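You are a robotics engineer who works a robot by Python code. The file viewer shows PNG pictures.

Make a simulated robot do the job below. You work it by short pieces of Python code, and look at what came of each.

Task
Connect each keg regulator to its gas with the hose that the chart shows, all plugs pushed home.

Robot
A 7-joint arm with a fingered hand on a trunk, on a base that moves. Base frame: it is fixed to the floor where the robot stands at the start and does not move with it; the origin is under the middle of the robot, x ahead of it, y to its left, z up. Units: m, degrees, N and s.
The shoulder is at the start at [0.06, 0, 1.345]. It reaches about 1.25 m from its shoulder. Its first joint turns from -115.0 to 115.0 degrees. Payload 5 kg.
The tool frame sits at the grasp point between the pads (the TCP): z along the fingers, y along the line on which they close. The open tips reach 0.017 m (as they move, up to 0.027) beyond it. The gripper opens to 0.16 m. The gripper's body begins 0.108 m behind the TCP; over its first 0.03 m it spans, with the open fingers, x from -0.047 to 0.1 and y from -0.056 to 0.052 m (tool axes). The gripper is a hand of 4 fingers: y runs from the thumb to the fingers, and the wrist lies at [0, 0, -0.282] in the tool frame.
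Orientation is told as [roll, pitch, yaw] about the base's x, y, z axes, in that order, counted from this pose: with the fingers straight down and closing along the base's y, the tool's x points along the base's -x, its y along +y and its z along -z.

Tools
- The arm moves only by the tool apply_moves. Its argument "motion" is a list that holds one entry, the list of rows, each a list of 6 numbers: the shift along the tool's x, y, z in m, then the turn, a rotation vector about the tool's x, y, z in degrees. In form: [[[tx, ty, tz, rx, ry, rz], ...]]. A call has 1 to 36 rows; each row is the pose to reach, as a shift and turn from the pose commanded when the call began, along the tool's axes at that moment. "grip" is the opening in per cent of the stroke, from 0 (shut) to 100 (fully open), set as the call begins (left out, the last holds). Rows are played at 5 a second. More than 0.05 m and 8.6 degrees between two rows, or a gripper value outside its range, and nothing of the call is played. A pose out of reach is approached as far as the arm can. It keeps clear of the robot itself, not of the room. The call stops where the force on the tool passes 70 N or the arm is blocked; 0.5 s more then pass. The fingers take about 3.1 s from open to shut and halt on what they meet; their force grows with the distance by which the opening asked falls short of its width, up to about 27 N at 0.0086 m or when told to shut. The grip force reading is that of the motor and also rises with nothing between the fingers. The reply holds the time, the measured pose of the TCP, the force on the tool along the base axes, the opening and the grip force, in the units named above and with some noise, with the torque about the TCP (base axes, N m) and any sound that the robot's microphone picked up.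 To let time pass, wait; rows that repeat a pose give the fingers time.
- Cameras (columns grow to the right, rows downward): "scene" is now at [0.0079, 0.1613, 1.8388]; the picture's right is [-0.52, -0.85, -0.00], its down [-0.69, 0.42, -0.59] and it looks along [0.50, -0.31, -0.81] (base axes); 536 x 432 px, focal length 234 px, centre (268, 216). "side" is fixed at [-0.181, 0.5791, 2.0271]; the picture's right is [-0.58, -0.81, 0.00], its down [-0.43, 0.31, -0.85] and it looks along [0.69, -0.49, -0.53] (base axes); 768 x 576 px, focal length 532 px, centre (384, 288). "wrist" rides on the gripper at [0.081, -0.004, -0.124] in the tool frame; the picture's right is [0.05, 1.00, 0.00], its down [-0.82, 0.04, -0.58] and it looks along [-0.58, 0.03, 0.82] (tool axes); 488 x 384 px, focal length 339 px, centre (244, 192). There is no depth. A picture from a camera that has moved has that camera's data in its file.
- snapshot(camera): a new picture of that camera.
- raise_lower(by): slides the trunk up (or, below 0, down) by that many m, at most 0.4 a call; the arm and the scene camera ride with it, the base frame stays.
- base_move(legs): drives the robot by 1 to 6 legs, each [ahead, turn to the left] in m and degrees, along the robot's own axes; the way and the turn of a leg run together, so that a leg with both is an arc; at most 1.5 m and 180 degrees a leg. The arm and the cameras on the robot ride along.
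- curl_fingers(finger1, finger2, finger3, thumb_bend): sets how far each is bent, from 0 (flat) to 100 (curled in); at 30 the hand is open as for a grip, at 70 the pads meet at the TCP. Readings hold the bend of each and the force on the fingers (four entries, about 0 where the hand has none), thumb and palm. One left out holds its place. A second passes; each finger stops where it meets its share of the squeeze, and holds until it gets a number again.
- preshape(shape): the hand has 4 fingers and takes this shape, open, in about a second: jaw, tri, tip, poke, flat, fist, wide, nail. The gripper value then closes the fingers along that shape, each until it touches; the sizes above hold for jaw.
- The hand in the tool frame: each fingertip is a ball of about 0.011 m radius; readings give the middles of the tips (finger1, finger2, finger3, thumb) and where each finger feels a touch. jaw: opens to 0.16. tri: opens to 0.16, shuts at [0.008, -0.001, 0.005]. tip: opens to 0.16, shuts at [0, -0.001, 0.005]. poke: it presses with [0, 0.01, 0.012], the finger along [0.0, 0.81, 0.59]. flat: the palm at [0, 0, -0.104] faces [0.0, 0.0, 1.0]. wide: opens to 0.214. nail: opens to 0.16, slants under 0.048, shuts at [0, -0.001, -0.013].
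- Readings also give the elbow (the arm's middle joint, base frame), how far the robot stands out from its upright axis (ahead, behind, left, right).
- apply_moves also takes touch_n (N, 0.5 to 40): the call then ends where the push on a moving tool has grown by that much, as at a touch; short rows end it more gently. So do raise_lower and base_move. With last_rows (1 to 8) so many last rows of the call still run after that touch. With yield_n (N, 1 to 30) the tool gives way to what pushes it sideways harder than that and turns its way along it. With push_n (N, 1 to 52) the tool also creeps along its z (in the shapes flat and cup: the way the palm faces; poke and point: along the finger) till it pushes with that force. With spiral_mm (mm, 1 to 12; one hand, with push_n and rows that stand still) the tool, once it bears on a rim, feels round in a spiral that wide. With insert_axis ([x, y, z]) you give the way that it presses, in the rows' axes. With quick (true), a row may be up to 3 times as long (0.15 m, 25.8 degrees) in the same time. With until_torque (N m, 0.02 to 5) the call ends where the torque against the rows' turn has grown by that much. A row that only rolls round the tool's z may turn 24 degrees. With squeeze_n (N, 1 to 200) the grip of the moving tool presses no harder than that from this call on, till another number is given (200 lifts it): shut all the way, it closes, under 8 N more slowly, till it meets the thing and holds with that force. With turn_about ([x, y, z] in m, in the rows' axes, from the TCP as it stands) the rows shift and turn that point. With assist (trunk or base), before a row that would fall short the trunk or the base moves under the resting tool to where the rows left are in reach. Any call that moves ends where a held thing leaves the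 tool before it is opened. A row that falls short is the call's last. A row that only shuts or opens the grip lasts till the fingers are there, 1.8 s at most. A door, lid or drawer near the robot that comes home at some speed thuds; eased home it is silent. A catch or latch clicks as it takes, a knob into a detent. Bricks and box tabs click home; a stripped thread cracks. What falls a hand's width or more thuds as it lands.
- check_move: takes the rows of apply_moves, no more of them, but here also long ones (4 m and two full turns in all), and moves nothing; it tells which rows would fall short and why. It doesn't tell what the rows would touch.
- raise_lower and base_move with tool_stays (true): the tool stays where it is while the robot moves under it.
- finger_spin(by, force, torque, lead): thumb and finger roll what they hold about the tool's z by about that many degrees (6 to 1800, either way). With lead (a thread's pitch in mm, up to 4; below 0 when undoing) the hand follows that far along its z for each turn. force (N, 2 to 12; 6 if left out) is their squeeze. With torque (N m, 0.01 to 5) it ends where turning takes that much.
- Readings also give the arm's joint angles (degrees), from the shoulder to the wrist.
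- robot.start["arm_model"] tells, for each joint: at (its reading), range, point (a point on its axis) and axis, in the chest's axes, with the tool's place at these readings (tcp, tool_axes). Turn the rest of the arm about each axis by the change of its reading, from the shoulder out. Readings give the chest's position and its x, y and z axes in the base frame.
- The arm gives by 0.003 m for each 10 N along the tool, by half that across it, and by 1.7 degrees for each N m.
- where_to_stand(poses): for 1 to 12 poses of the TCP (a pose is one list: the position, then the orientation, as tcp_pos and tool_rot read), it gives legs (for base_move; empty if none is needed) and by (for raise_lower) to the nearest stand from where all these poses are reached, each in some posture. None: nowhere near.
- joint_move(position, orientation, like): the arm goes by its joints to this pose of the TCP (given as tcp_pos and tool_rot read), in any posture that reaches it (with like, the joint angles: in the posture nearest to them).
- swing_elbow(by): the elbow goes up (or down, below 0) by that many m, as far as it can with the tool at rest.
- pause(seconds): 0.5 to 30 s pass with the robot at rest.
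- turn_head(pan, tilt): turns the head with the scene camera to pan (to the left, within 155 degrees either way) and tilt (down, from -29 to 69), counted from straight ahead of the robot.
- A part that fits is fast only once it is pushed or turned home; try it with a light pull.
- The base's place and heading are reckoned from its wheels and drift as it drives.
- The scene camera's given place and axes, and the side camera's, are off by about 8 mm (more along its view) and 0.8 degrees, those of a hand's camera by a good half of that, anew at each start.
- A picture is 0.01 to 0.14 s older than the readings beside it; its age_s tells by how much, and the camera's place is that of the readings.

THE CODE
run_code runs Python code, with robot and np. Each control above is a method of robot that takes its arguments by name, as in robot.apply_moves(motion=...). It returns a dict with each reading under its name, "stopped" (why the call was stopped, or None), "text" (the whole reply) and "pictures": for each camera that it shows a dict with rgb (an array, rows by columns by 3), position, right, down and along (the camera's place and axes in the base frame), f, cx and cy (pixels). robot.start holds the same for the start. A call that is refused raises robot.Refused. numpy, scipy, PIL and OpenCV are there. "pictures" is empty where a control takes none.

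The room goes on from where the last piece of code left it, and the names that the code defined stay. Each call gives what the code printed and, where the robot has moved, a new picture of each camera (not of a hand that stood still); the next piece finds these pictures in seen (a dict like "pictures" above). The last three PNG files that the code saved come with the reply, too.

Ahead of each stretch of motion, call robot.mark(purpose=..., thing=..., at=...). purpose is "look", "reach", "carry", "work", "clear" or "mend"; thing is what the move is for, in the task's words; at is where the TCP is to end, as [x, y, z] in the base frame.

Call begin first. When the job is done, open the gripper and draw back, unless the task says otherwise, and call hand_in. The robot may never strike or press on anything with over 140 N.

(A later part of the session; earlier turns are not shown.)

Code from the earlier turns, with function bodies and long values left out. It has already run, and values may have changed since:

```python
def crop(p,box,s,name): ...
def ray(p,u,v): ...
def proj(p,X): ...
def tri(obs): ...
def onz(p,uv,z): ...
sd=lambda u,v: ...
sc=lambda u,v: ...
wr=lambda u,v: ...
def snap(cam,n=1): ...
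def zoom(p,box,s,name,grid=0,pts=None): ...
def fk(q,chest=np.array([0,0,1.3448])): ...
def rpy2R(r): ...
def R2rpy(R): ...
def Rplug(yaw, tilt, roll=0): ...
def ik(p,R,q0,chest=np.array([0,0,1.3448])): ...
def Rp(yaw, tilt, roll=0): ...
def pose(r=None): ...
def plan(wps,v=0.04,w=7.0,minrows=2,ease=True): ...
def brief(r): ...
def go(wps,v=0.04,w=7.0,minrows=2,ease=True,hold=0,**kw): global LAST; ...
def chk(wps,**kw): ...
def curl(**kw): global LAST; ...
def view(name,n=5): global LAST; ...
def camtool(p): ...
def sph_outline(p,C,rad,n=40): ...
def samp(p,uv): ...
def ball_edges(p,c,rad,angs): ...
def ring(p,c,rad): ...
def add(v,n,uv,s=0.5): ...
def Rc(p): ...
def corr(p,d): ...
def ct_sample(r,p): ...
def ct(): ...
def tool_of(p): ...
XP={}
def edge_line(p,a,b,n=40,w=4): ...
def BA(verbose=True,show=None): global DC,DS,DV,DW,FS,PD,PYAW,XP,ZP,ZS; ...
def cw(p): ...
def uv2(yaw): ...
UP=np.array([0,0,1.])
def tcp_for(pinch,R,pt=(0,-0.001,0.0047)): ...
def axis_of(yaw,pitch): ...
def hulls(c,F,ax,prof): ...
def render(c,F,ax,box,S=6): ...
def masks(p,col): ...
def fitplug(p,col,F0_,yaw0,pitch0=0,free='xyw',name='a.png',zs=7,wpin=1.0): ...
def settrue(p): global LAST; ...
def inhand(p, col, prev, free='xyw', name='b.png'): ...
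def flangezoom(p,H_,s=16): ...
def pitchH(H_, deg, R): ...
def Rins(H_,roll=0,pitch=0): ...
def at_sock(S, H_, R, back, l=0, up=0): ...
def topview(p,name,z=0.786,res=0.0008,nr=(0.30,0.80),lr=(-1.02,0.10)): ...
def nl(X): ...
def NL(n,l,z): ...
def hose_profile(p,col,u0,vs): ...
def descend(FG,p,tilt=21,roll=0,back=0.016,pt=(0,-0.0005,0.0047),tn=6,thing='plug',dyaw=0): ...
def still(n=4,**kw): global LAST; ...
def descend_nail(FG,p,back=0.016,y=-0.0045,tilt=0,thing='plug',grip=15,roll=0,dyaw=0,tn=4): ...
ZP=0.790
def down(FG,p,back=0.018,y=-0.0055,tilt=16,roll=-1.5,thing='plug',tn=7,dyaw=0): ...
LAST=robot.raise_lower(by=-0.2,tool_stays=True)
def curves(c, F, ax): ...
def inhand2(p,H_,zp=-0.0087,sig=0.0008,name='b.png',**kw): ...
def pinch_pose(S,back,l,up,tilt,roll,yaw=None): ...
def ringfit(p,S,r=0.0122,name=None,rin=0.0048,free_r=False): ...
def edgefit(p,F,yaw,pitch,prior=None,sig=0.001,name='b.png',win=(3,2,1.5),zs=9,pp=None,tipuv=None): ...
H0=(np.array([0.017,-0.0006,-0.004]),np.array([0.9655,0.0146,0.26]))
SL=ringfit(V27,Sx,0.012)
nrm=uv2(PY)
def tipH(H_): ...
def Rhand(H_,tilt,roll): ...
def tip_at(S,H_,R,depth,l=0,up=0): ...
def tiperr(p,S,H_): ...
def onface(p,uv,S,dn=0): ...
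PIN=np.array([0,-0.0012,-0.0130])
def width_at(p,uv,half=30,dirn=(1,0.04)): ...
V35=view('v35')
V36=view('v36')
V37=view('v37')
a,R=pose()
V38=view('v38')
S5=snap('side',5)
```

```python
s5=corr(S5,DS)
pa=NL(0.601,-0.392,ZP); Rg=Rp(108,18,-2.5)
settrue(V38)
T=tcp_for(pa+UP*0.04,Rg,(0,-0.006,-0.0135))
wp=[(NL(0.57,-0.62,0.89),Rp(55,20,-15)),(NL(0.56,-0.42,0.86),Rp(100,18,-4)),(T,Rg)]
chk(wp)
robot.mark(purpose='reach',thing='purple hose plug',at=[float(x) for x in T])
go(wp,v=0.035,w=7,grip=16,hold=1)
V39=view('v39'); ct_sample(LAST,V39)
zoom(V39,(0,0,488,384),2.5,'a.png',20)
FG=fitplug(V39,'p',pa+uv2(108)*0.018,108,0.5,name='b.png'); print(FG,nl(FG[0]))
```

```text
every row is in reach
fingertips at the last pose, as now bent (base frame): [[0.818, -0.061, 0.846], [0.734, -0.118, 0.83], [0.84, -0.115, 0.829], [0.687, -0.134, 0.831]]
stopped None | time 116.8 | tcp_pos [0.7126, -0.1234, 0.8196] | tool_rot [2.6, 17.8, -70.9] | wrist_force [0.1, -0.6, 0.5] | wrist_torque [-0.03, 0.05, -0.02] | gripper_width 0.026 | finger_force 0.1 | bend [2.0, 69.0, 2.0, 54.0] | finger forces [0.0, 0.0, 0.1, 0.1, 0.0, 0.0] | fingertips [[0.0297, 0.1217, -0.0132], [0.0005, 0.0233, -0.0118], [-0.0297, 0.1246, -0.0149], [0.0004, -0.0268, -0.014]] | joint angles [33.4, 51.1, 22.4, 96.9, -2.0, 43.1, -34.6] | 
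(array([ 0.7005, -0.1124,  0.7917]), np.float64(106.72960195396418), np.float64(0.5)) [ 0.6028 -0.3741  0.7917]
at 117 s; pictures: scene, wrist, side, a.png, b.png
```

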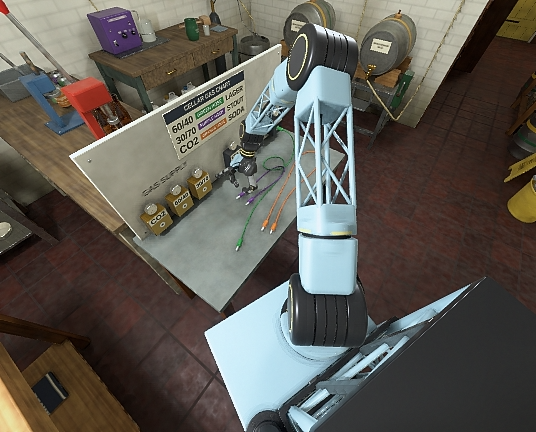

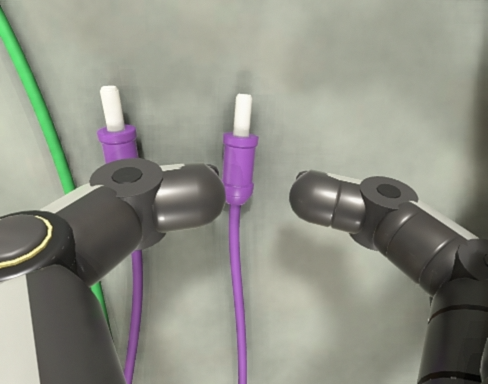

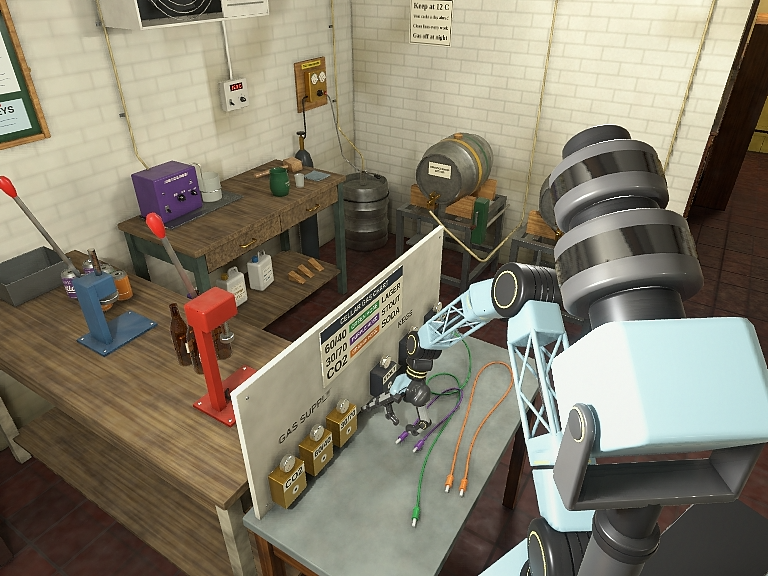

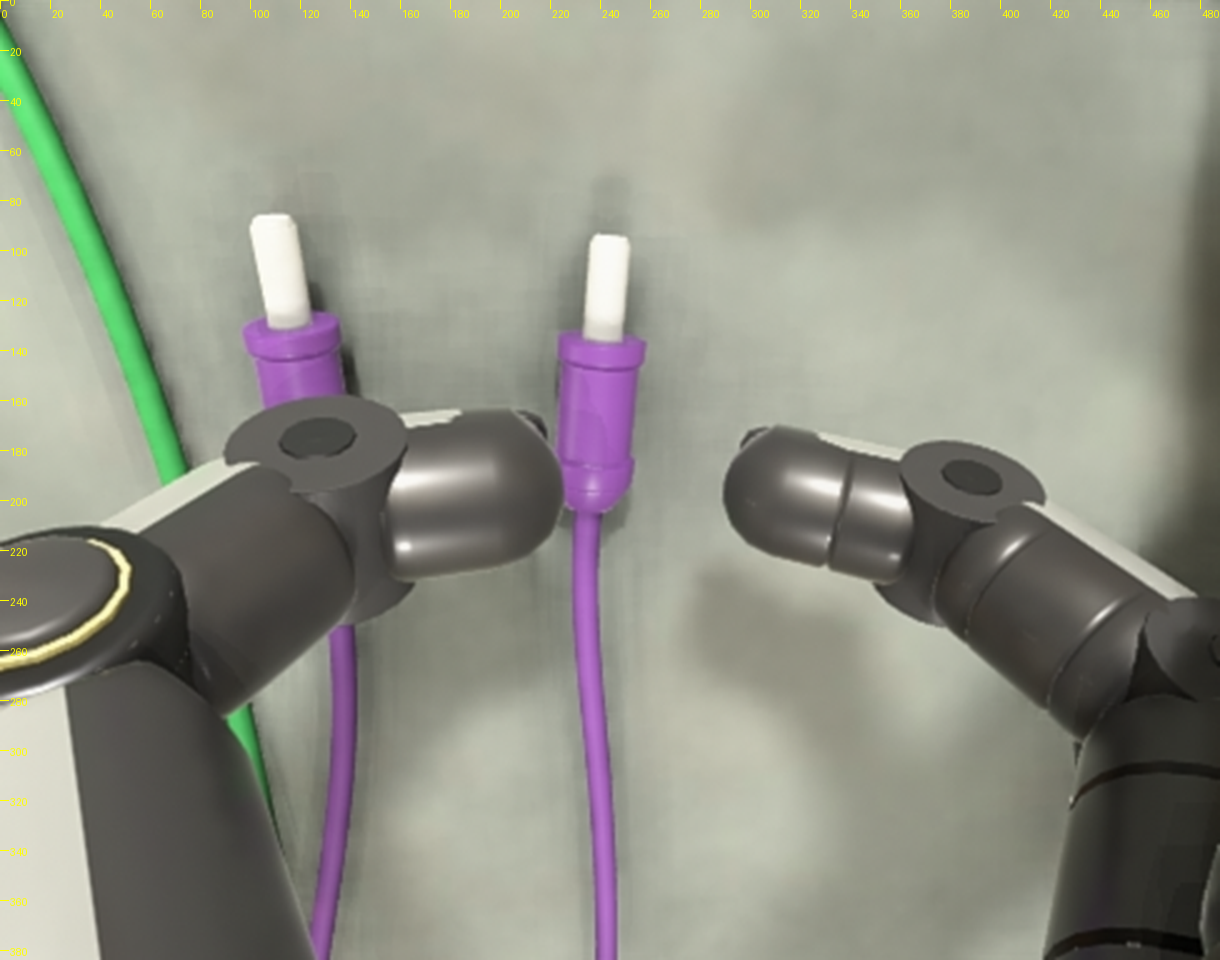

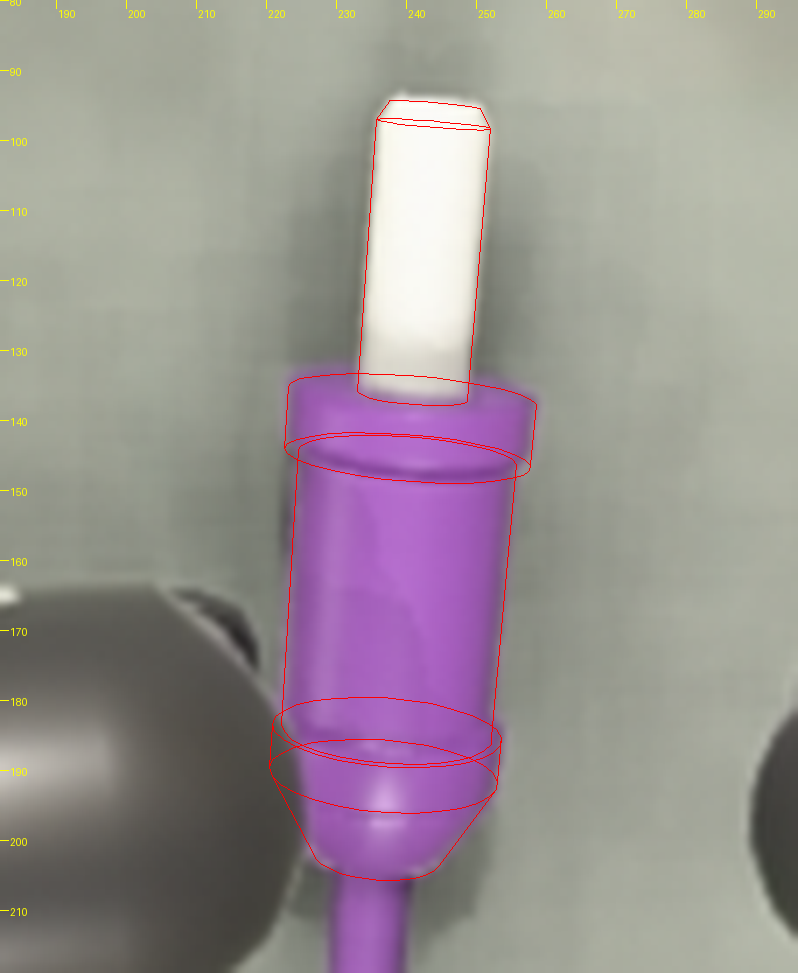

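```python
import inspect
V40=view('V40')
F=fitplug(V40,'p',FG[0],FG[1],FG[2],name='a.png'); print(F)
zoom(V40,(0,0,488,384),2,'b.png',50)
S=snap('side',3); zoom(S,(250,200,620,480),3,'c.png',50)
```

```text
(array([ 0.7005, -0.1124,  0.7917]), np.float64(106.74272849835025), np.float64(0.5))
at 117 s; pictures: a.png, b.png, c.png
```

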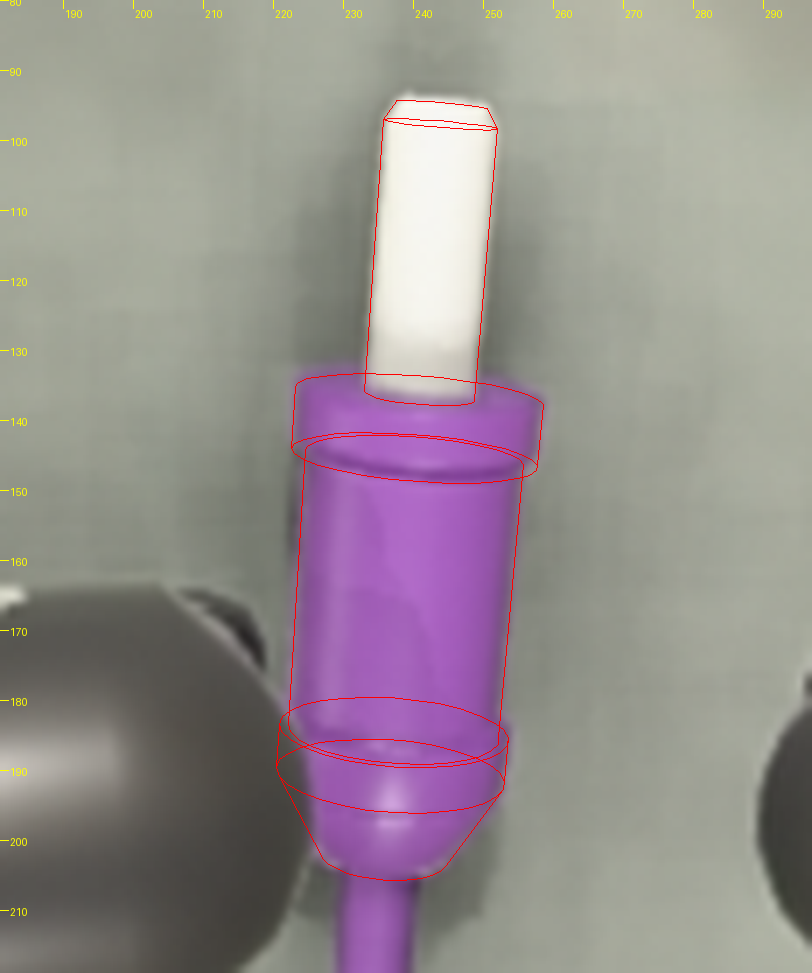

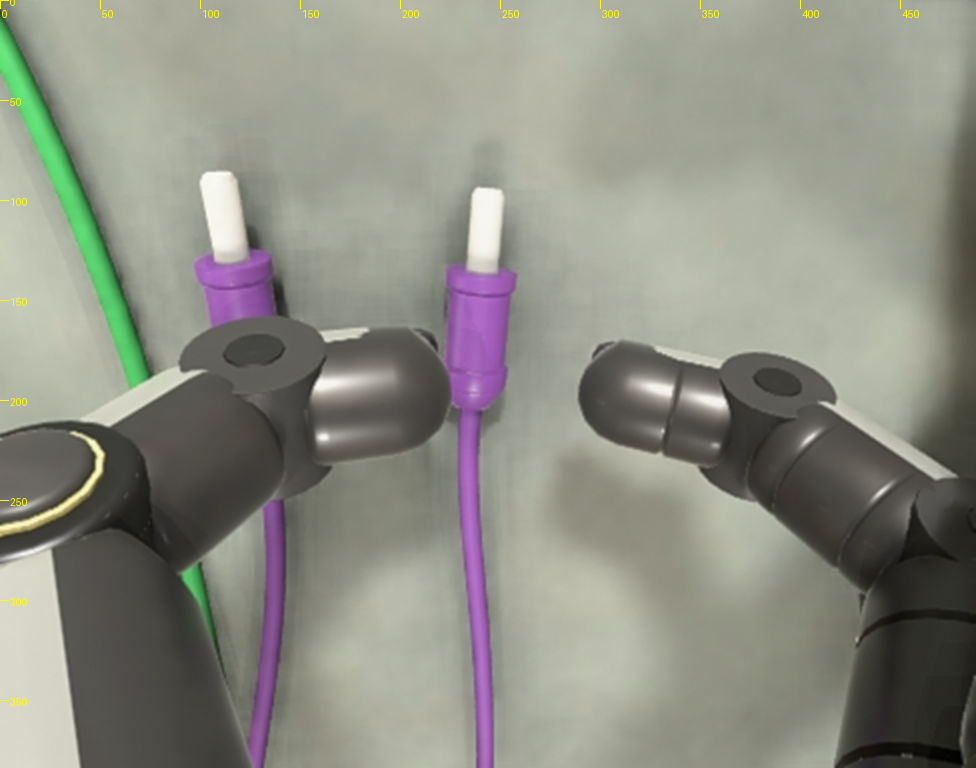

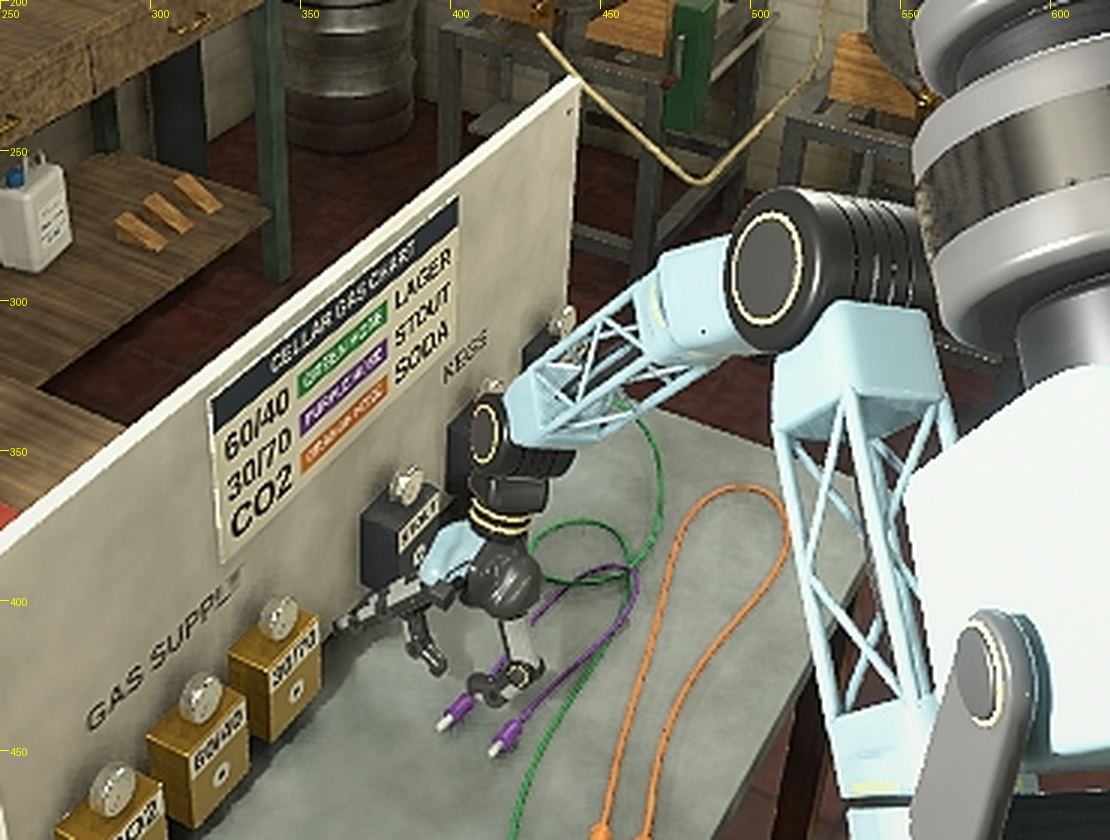

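```python
down(FG,V40,tilt=18,roll=-2.5,thing='purple hose plug')
V41=view('V41')
F=fitplug(V41,'p',FG[0],FG[1],FG[2],name='a.png'); print(F)
a,R=tool_of(V41); print(a,R2rpy(R),'plug in tool',R.T@(F[0]-a),R.T@axis_of(F[1],F[2]))
zoom(V41,(0,0,488,384),2,'b.png',50)
```

```text
stopped stopped in row 12: the force on the tool changed by as much as was asked; the commanded pose now lies on the row's line, as far along as the tool got | time 119.7 | tcp_pos [0.7112, -0.1227, 0.7815] | tool_rot [2.4, 18.0, -72.9] | wrist_force [0.1, 0.2, 3.1] | wrist_torque [-0.07, 0.1, 0.0] | gripper_width 0.0256 | finger_force 0.0 | bend [2.0, 69.0, 2.0, 54.0] | finger forces [0.1, 0.1, 0.0, 0.0, 3.6, 0.1] | fingertips [[0.0297, 0.1217, -0.0132], [0.0005, 0.0233, -0.0118], [-0.0297, 0.1246, -0.0149], [0.0004, -0.0244, -0.0137]] | joint angles [32.8, 54.3, 21.3, 96.6, -2.0, 39.9, -33.8] | 
  >> touch: [-, -, -, [-0.0061, -0.0209, -0.0024]]
  >> stopped in row 12: the force on the tool changed by as much as was asked; the commanded pose now lies on the row's line, as far along as the tool got
(array([ 0.7037, -0.1124,  0.7917]), np.float64(104.93001819882308), np.float64(0.5))
[ 0.7111 -0.1238  0.7805] [  2.47    17.9019 -72.8441] plug in tool [ 0.0159 -0.0034 -0.0068] [0.9535 0.0259 0.3002]
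at 120 s; pictures: scene, wrist, side, a.png, b.png
```

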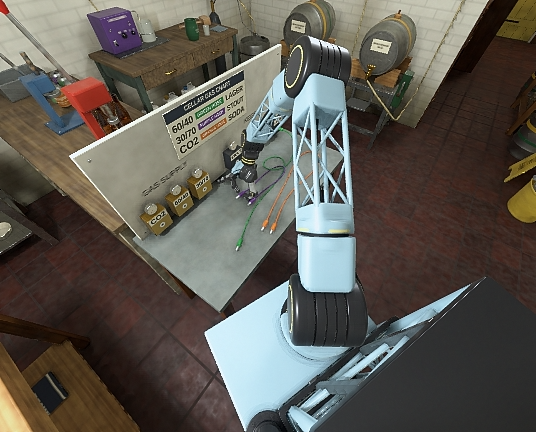

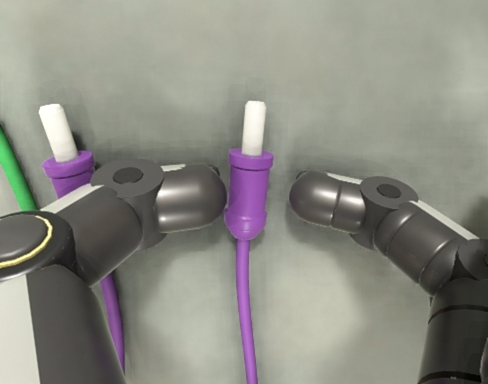

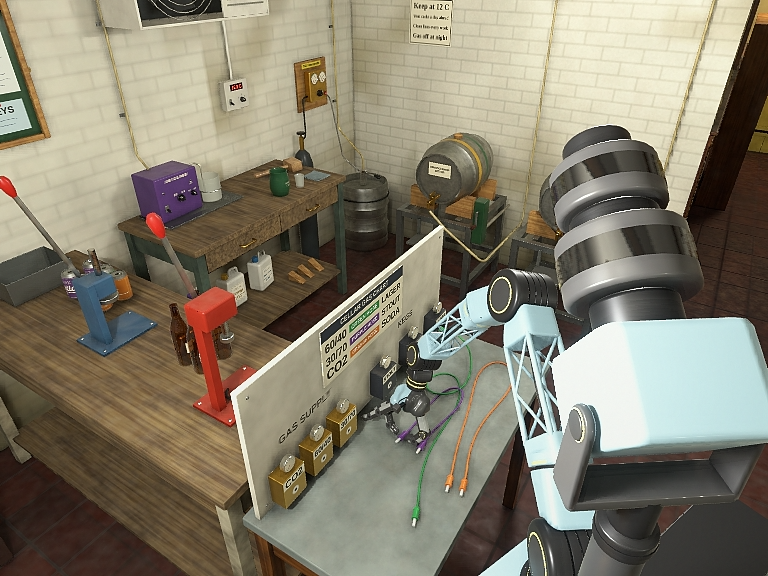

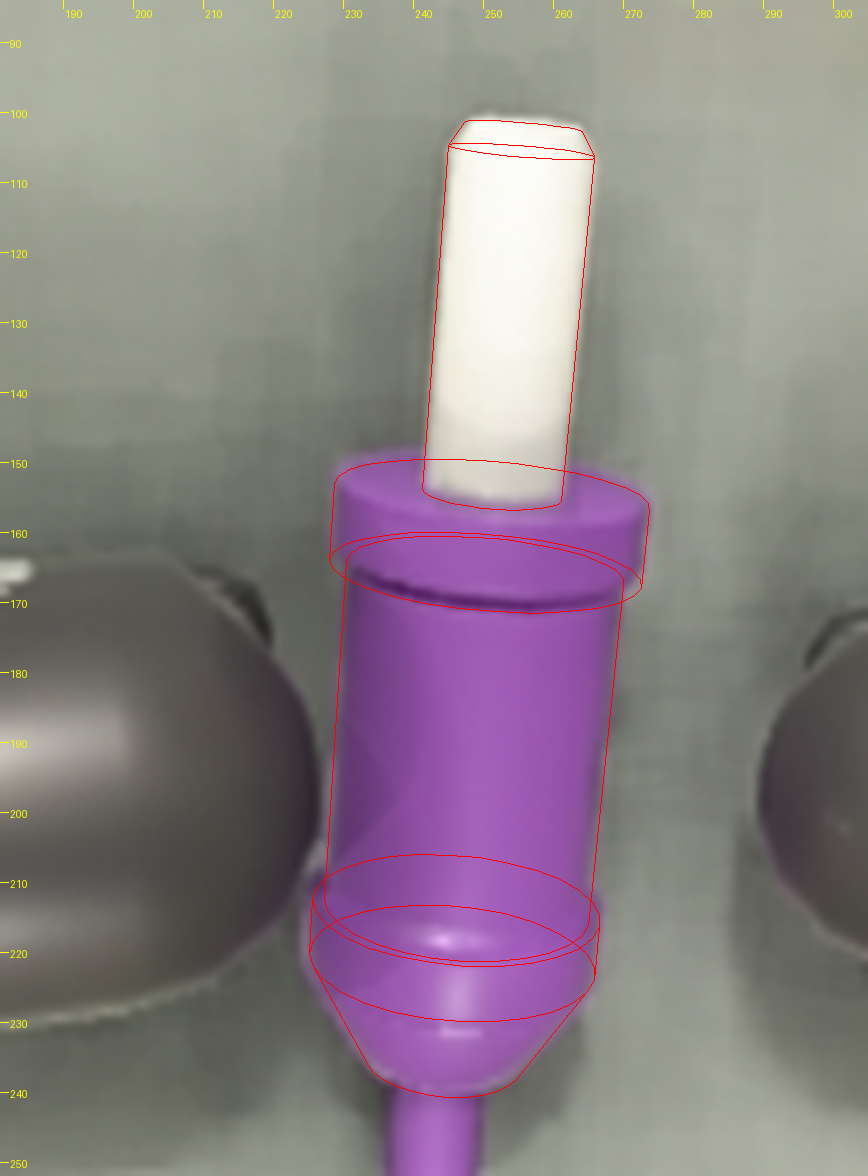

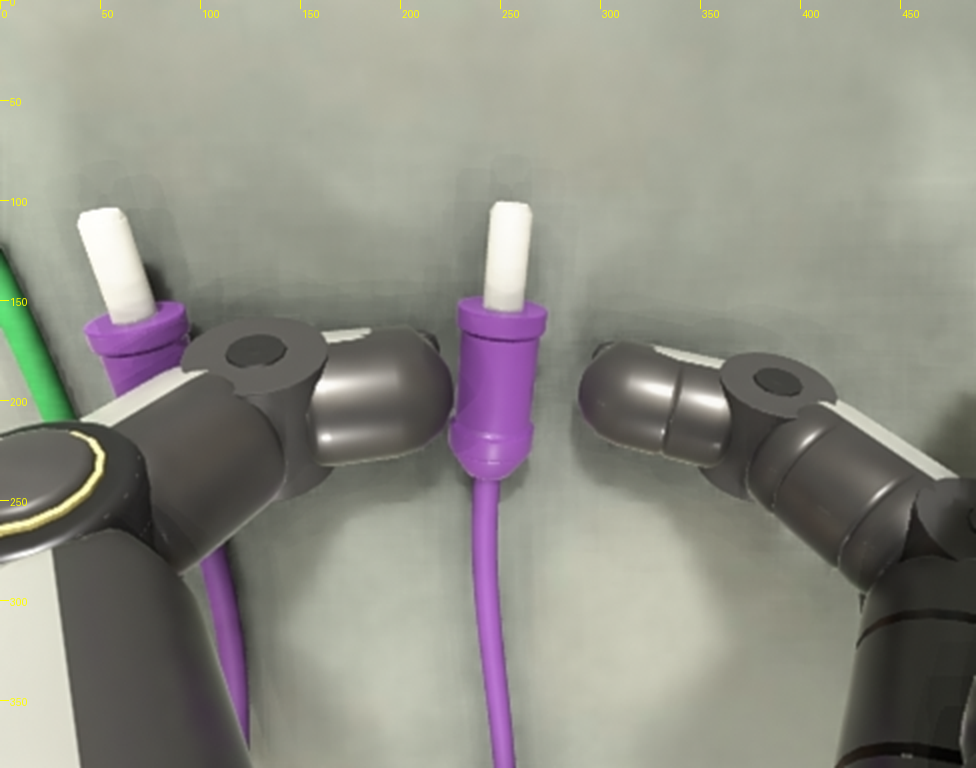

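```python
settrue(V41)
robot.mark(purpose='reach',thing='purple hose plug',at=[float(x) for x in V41['tcp']])
still(7,grip=0,push_n=3)
V42=view('V42')
zoom(V42,(150,60,360,300),4,'b.png',20)
```

```text
stopped None | time 121.7 | tcp_pos [0.7114, -0.1237, 0.7814] | tool_rot [3.5, 17.7, -72.5] | wrist_force [2.8, -0.4, 2.8] | wrist_torque [0.02, -0.46, 0.0] | gripper_width 0.0106 | finger_force 26.8 | bend [16.0, 73.0, 7.0, 57.0] | finger forces [0.1, 22.1, 3.7, 0.0, 20.6, 0.0] | fingertips [[0.0291, 0.107, -0.0004], [-0.0006, 0.0128, -0.0126], [-0.0301, 0.1186, -0.0091], [-0.0002, -0.0185, -0.0149]] | joint angles [33.2, 54.1, 21.7, 97.2, -1.9, 38.6, -34.3] | 
  >> mean force: [0.95, 0.19, 2.92]
  >> touch: [-, [0.0012, 0.0068, -0.0093], [-0.0331, 0.1197, -0.0021], [-0.0012, -0.0099, -0.0102]]
at 122 s; pictures: scene, wrist, side, b.png
```

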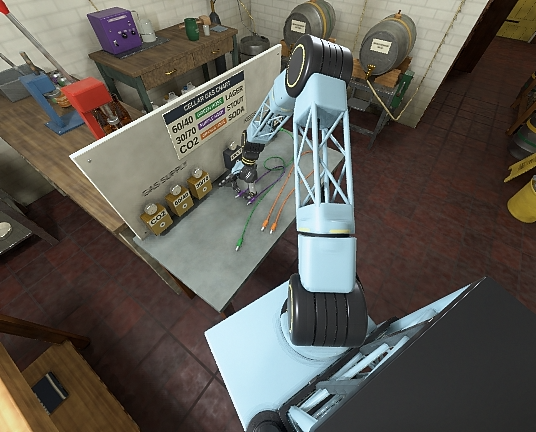

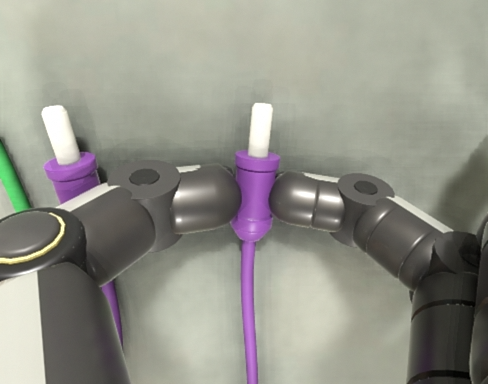

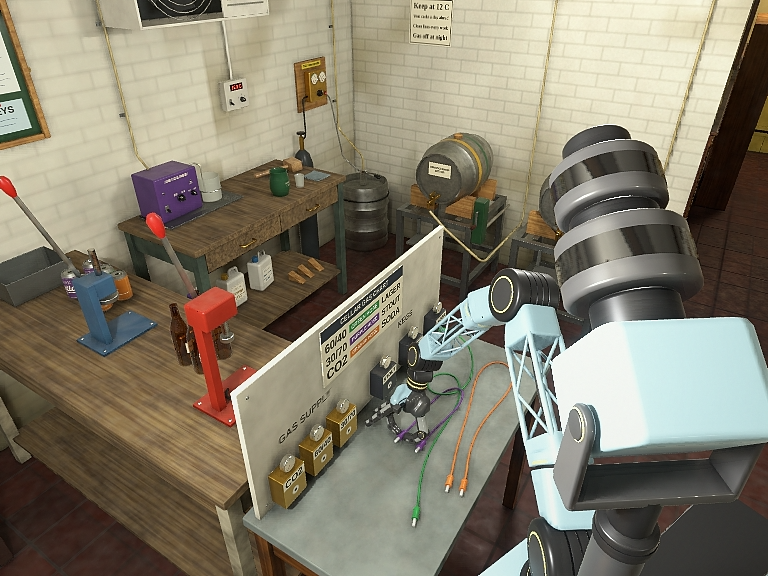

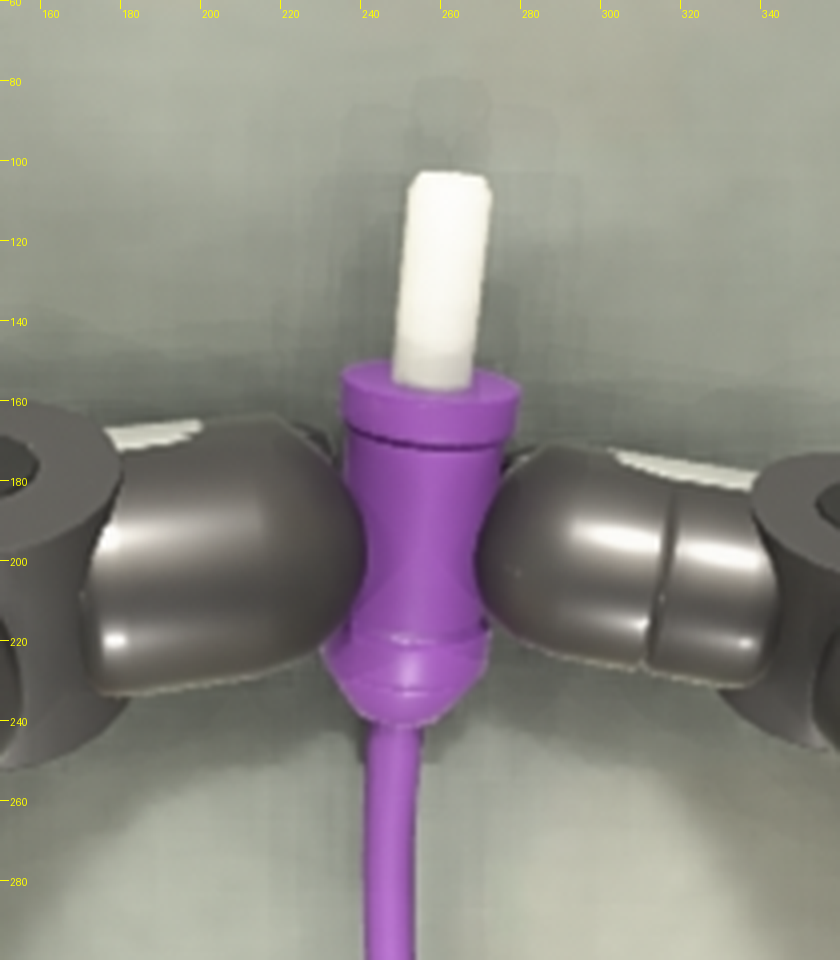

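```python
a,R=settrue(V42)
print(nl(a))
SS=np.array(XP['STOUT'])
wv=pinch_pose(SS,0.072,0,0.004,30,-15)
wps=[(a+UP*0.024,R),(NL(0.575,-0.405,0.835),Rp(95,19,-5)),(NL(0.575,-0.46,0.845),Rp(55,24,-10)),wv]
print(nl(wv[0]))
print(chk(wps,v=0.014,w=4))
```

```text
[ 0.6093 -0.3886  0.7813]
[ 0.6557 -0.5137  0.8431]
every row is in reach
fingertips at the last pose, as now bent (base frame): [[0.865, -0.302, 0.883], [0.801, -0.232, 0.855], [0.819, -0.34, 0.865], [0.787, -0.203, 0.848]]
None
at 122 s; pictures: scene, wrist, side
```

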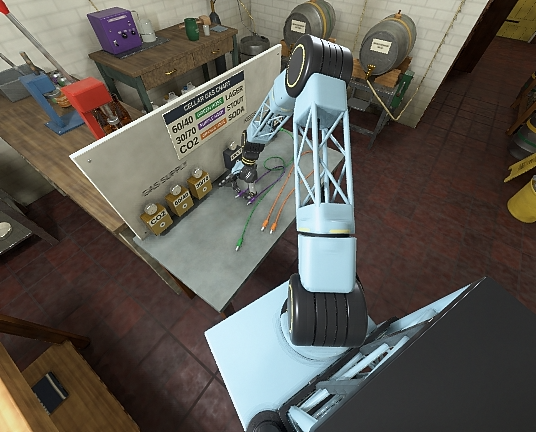

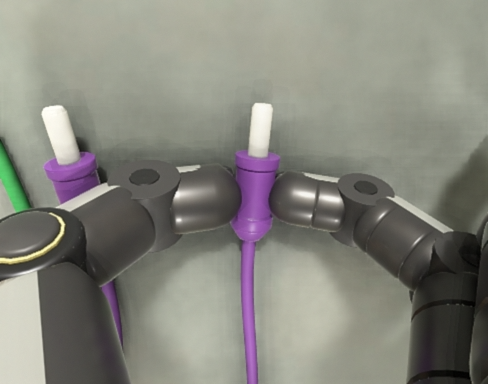

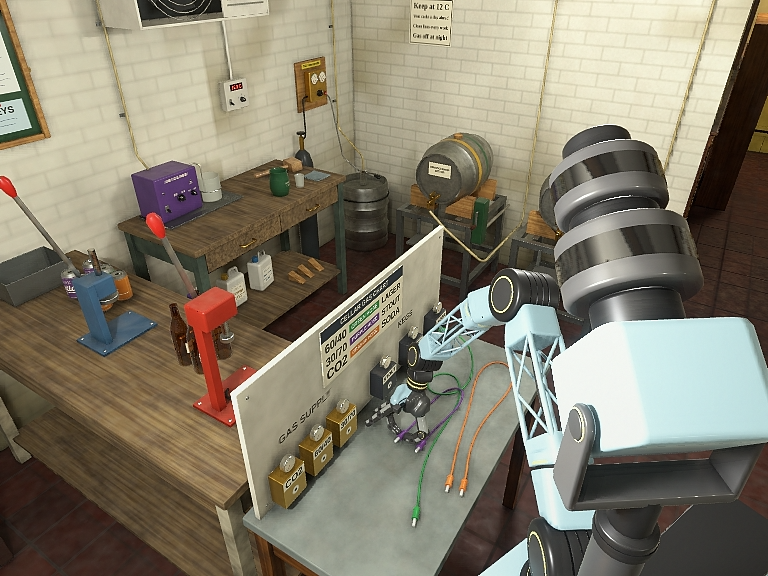

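```python
robot.mark(purpose='carry',thing='purple hose plug',at=[float(x) for x in wv[0]])
go(wps,v=0.012,w=4)
V43=view('V43')
zoom(V43,(120,0,400,280),4,'a.png',20)
```

```text
stopped None | time 127.6 | tcp_pos [0.8013, -0.2208, 0.8399] | tool_rot [16.7, 28.1, -149.2] | wrist_force [-0.6, -1.3, 0.8] | wrist_torque [0.0, 0.01, 0.01] | gripper_width 0.0094 | finger_force 12.2 | bend [27.0, 73.0, 27.0, 57.0] | finger forces [0.0, 11.4, 0.0, 0.0, 9.9, 0.1] | fingertips [[0.0293, 0.095, 0.0051], [-0.0003, 0.0149, -0.0108], [-0.0297, 0.0942, 0.0046], [-0.0003, -0.0196, -0.0136]] | joint angles [36.4, 47.1, 21.1, 108.1, 37.1, -4.3, -0.2] | 
  >> touch: [-, [-0.0004, 0.0068, -0.0107], -, [-0.0014, -0.0104, -0.01]]
at 128 s; pictures: scene, wrist, side, a.png
```

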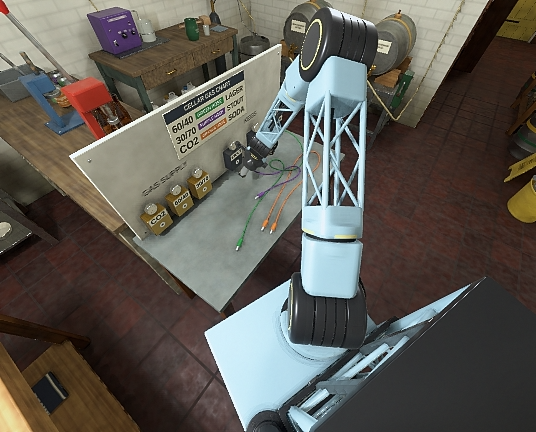

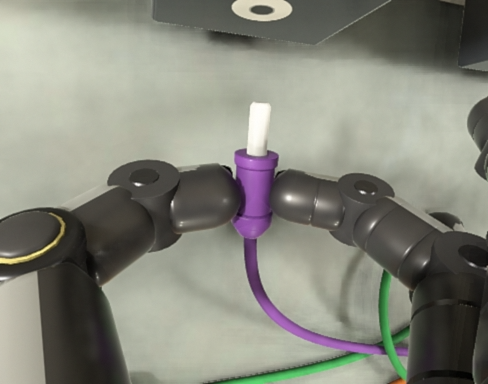

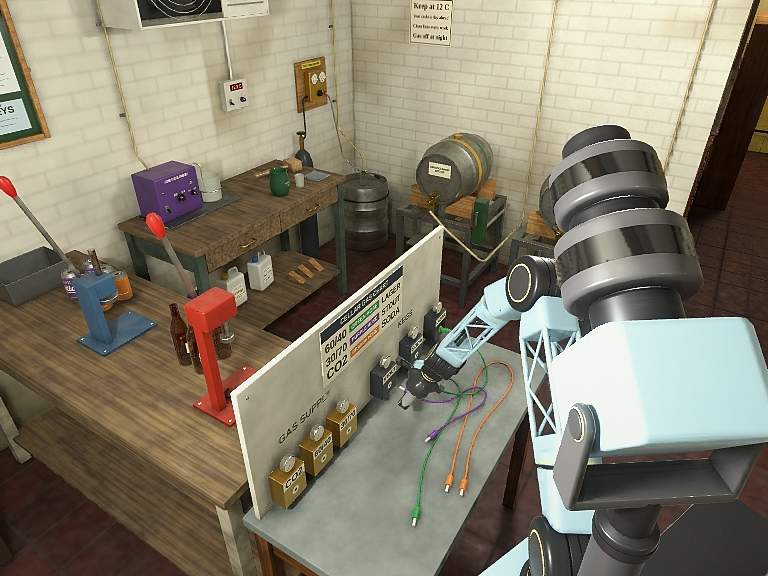

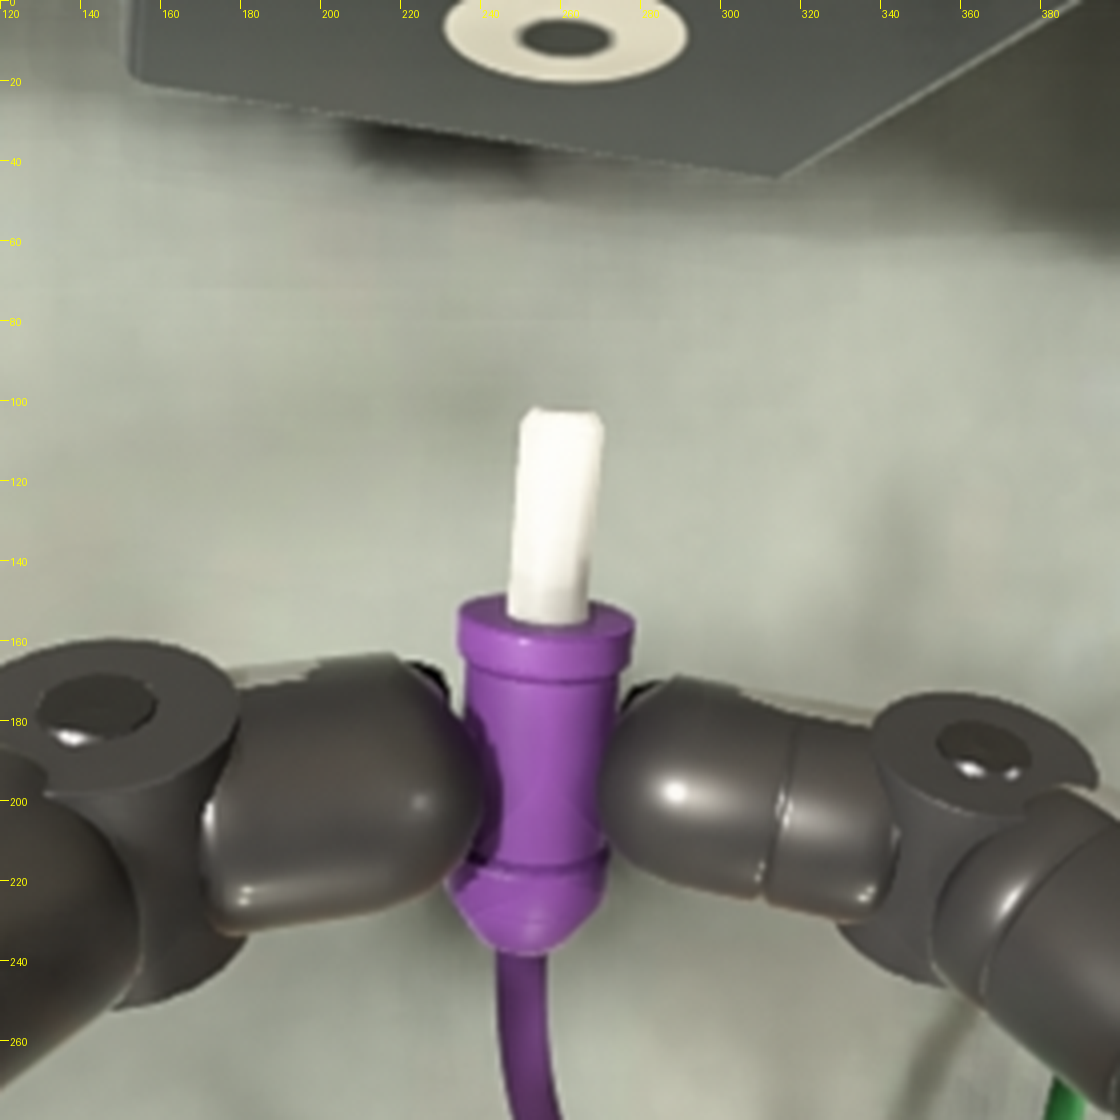

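```python
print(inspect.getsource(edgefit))
SS1=ringfit(V43,SS,0.012); print(nl(SS1),nl(SS), nl(XP['LAGER']))
Hp=inhand2(V43,H0,zp=None,name='b.png')
Hp2=inhand2(V43,H0,zp=-0.0087,name='c.png')
H42=inhand2(V42,H0,zp=None,name=None)
```

```text
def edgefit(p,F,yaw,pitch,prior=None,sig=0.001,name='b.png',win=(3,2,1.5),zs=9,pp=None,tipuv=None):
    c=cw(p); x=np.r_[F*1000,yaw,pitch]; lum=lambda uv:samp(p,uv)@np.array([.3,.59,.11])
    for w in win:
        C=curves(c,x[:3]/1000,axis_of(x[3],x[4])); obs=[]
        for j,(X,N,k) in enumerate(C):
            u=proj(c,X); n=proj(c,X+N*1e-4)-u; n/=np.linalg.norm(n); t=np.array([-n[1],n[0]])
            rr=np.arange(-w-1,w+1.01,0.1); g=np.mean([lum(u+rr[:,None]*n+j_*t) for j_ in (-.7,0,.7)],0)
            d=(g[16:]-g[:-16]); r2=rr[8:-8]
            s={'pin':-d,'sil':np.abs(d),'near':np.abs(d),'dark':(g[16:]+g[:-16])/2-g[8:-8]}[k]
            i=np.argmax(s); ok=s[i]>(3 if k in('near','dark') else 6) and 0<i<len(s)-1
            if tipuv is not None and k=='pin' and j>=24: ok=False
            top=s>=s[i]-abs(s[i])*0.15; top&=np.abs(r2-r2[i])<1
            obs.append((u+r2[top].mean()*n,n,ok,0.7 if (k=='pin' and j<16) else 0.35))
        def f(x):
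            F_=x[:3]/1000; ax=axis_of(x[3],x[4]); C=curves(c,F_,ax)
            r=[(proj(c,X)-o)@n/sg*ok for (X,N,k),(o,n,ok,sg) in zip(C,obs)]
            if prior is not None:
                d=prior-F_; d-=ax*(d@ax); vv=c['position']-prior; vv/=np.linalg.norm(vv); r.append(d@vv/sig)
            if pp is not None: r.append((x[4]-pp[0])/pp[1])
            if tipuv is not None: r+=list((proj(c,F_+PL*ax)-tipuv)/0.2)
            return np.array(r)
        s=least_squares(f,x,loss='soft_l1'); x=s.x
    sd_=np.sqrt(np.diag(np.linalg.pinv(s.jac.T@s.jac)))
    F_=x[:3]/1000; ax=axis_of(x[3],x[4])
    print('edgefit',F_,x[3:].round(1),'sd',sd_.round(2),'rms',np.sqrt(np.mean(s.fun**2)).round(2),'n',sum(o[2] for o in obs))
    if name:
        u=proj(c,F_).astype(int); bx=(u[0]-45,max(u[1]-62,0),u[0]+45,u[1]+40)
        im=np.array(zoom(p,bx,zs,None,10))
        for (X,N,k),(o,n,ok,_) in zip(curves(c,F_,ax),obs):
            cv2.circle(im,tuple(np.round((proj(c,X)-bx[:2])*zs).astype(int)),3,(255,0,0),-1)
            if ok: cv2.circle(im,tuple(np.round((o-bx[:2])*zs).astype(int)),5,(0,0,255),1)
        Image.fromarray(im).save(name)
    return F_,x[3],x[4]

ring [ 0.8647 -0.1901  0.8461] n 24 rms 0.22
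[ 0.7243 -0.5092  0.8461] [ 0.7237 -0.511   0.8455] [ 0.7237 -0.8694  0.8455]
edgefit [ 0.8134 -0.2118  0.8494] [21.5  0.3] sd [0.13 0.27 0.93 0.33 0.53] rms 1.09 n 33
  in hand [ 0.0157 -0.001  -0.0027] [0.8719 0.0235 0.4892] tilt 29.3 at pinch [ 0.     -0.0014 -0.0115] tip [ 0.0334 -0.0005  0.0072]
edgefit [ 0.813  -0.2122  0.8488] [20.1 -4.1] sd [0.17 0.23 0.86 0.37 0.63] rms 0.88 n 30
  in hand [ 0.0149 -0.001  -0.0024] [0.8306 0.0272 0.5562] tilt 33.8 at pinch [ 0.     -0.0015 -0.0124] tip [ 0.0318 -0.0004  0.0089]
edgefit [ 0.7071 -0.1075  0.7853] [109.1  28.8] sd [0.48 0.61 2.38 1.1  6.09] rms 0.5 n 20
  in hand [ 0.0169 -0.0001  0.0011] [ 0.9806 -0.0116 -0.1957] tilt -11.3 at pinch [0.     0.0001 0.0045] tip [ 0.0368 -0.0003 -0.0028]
at 128 s; pictures: b.png, c.png
```

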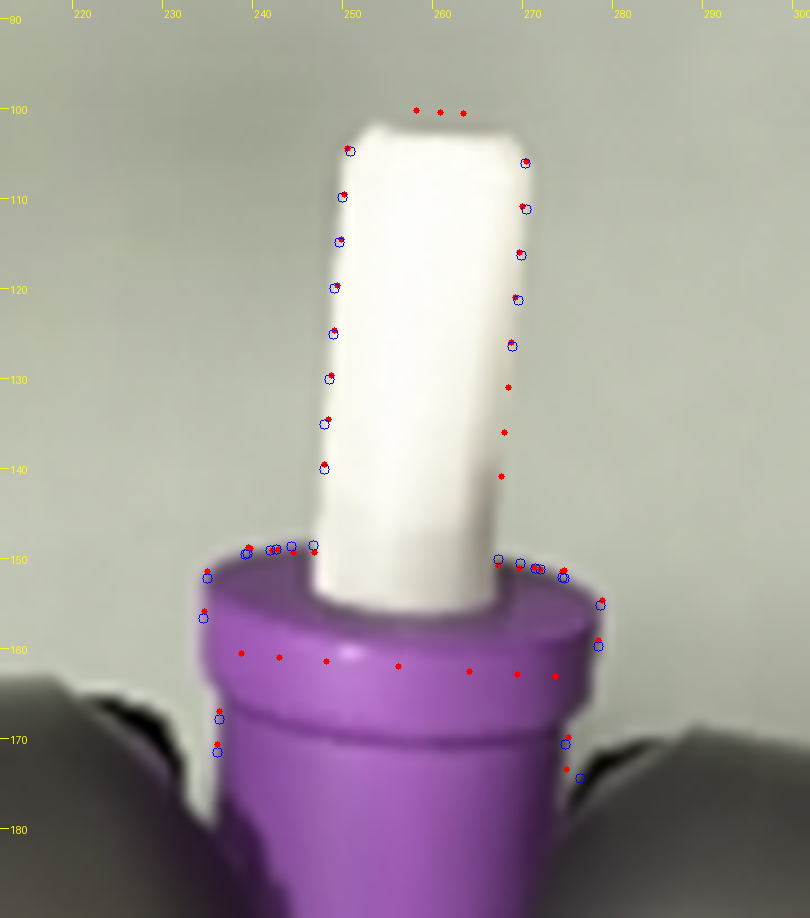

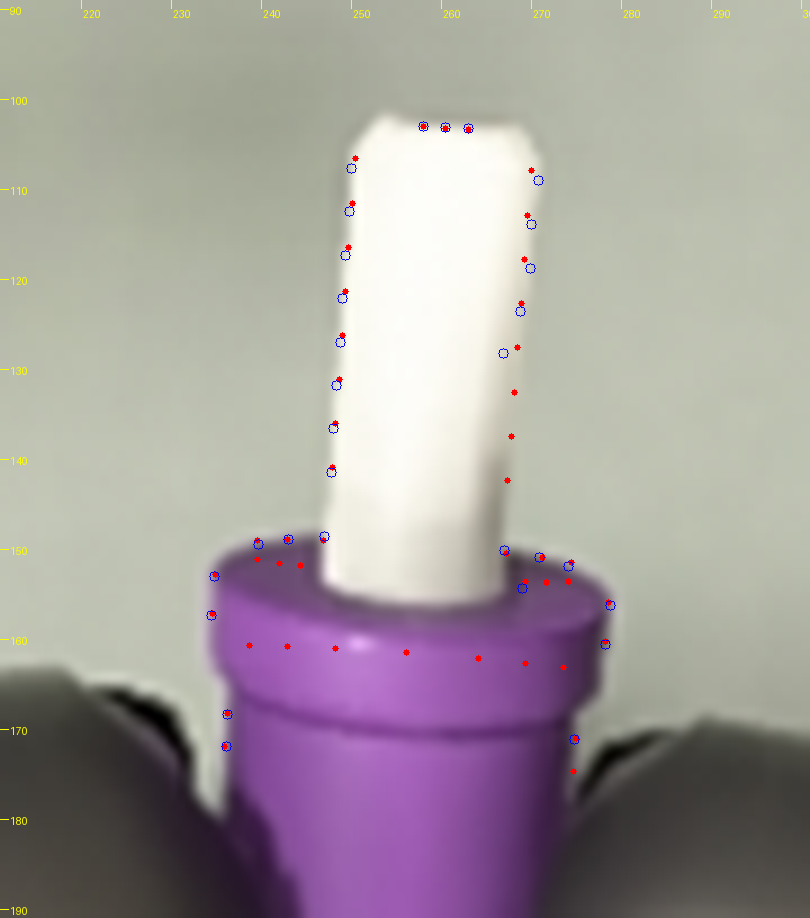

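```python
def Hmk(x,y,z,tilt,yaw=0.03):
    ax=np.array([np.cos(np.radians(tilt)),yaw,np.sin(np.radians(tilt))]); return (np.array([x,y,z]),ax/np.linalg.norm(ax))
Hs=Hmk(0.0152,-0.0008,-0.0052,18)
Hp=inhand2(V43,Hs,zp=None,name='b.png')
Hp2=inhand2(V43,Hs,zp=-0.0095,name='c.png')
H42=inhand2(V42,Hs,zp=None,name='a.png')
```

```text
edgefit [ 0.8123 -0.213   0.8472] [25.6 13.8] sd [0.08 0.17 0.59 0.28 0.41] rms 0.81 n 41
  in hand [ 0.0133 -0.001  -0.0014] [0.9649 0.0146 0.2621] tilt 15.2 at pinch [ 0.     -0.0012 -0.005 ] tip [ 0.0329 -0.0007  0.0039]
edgefit [ 0.8122 -0.2128  0.8477] [25.5 13.5] sd [0.09 0.2  0.68 0.28 0.41] rms 1.03 n 41
  in hand [ 0.0135 -0.001  -0.0019] [0.9639 0.0144 0.266 ] tilt 15.4 at pinch [ 0.     -0.0012 -0.0056] tip [ 0.0331 -0.0007  0.0035]
edgefit [ 0.7076 -0.1116  0.7895] [104.7   1.9] sd [0.11 0.09 0.52 0.28 0.39] rms 0.97 n 44
  in hand [ 0.0142 -0.0006 -0.004 ] [0.9613 0.0337 0.2734] tilt 15.9 at pinch [ 0.     -0.0011 -0.0081] tip [0.0338 0.0001 0.0015]
at 128 s; pictures: b.png, c.png, a.png
```

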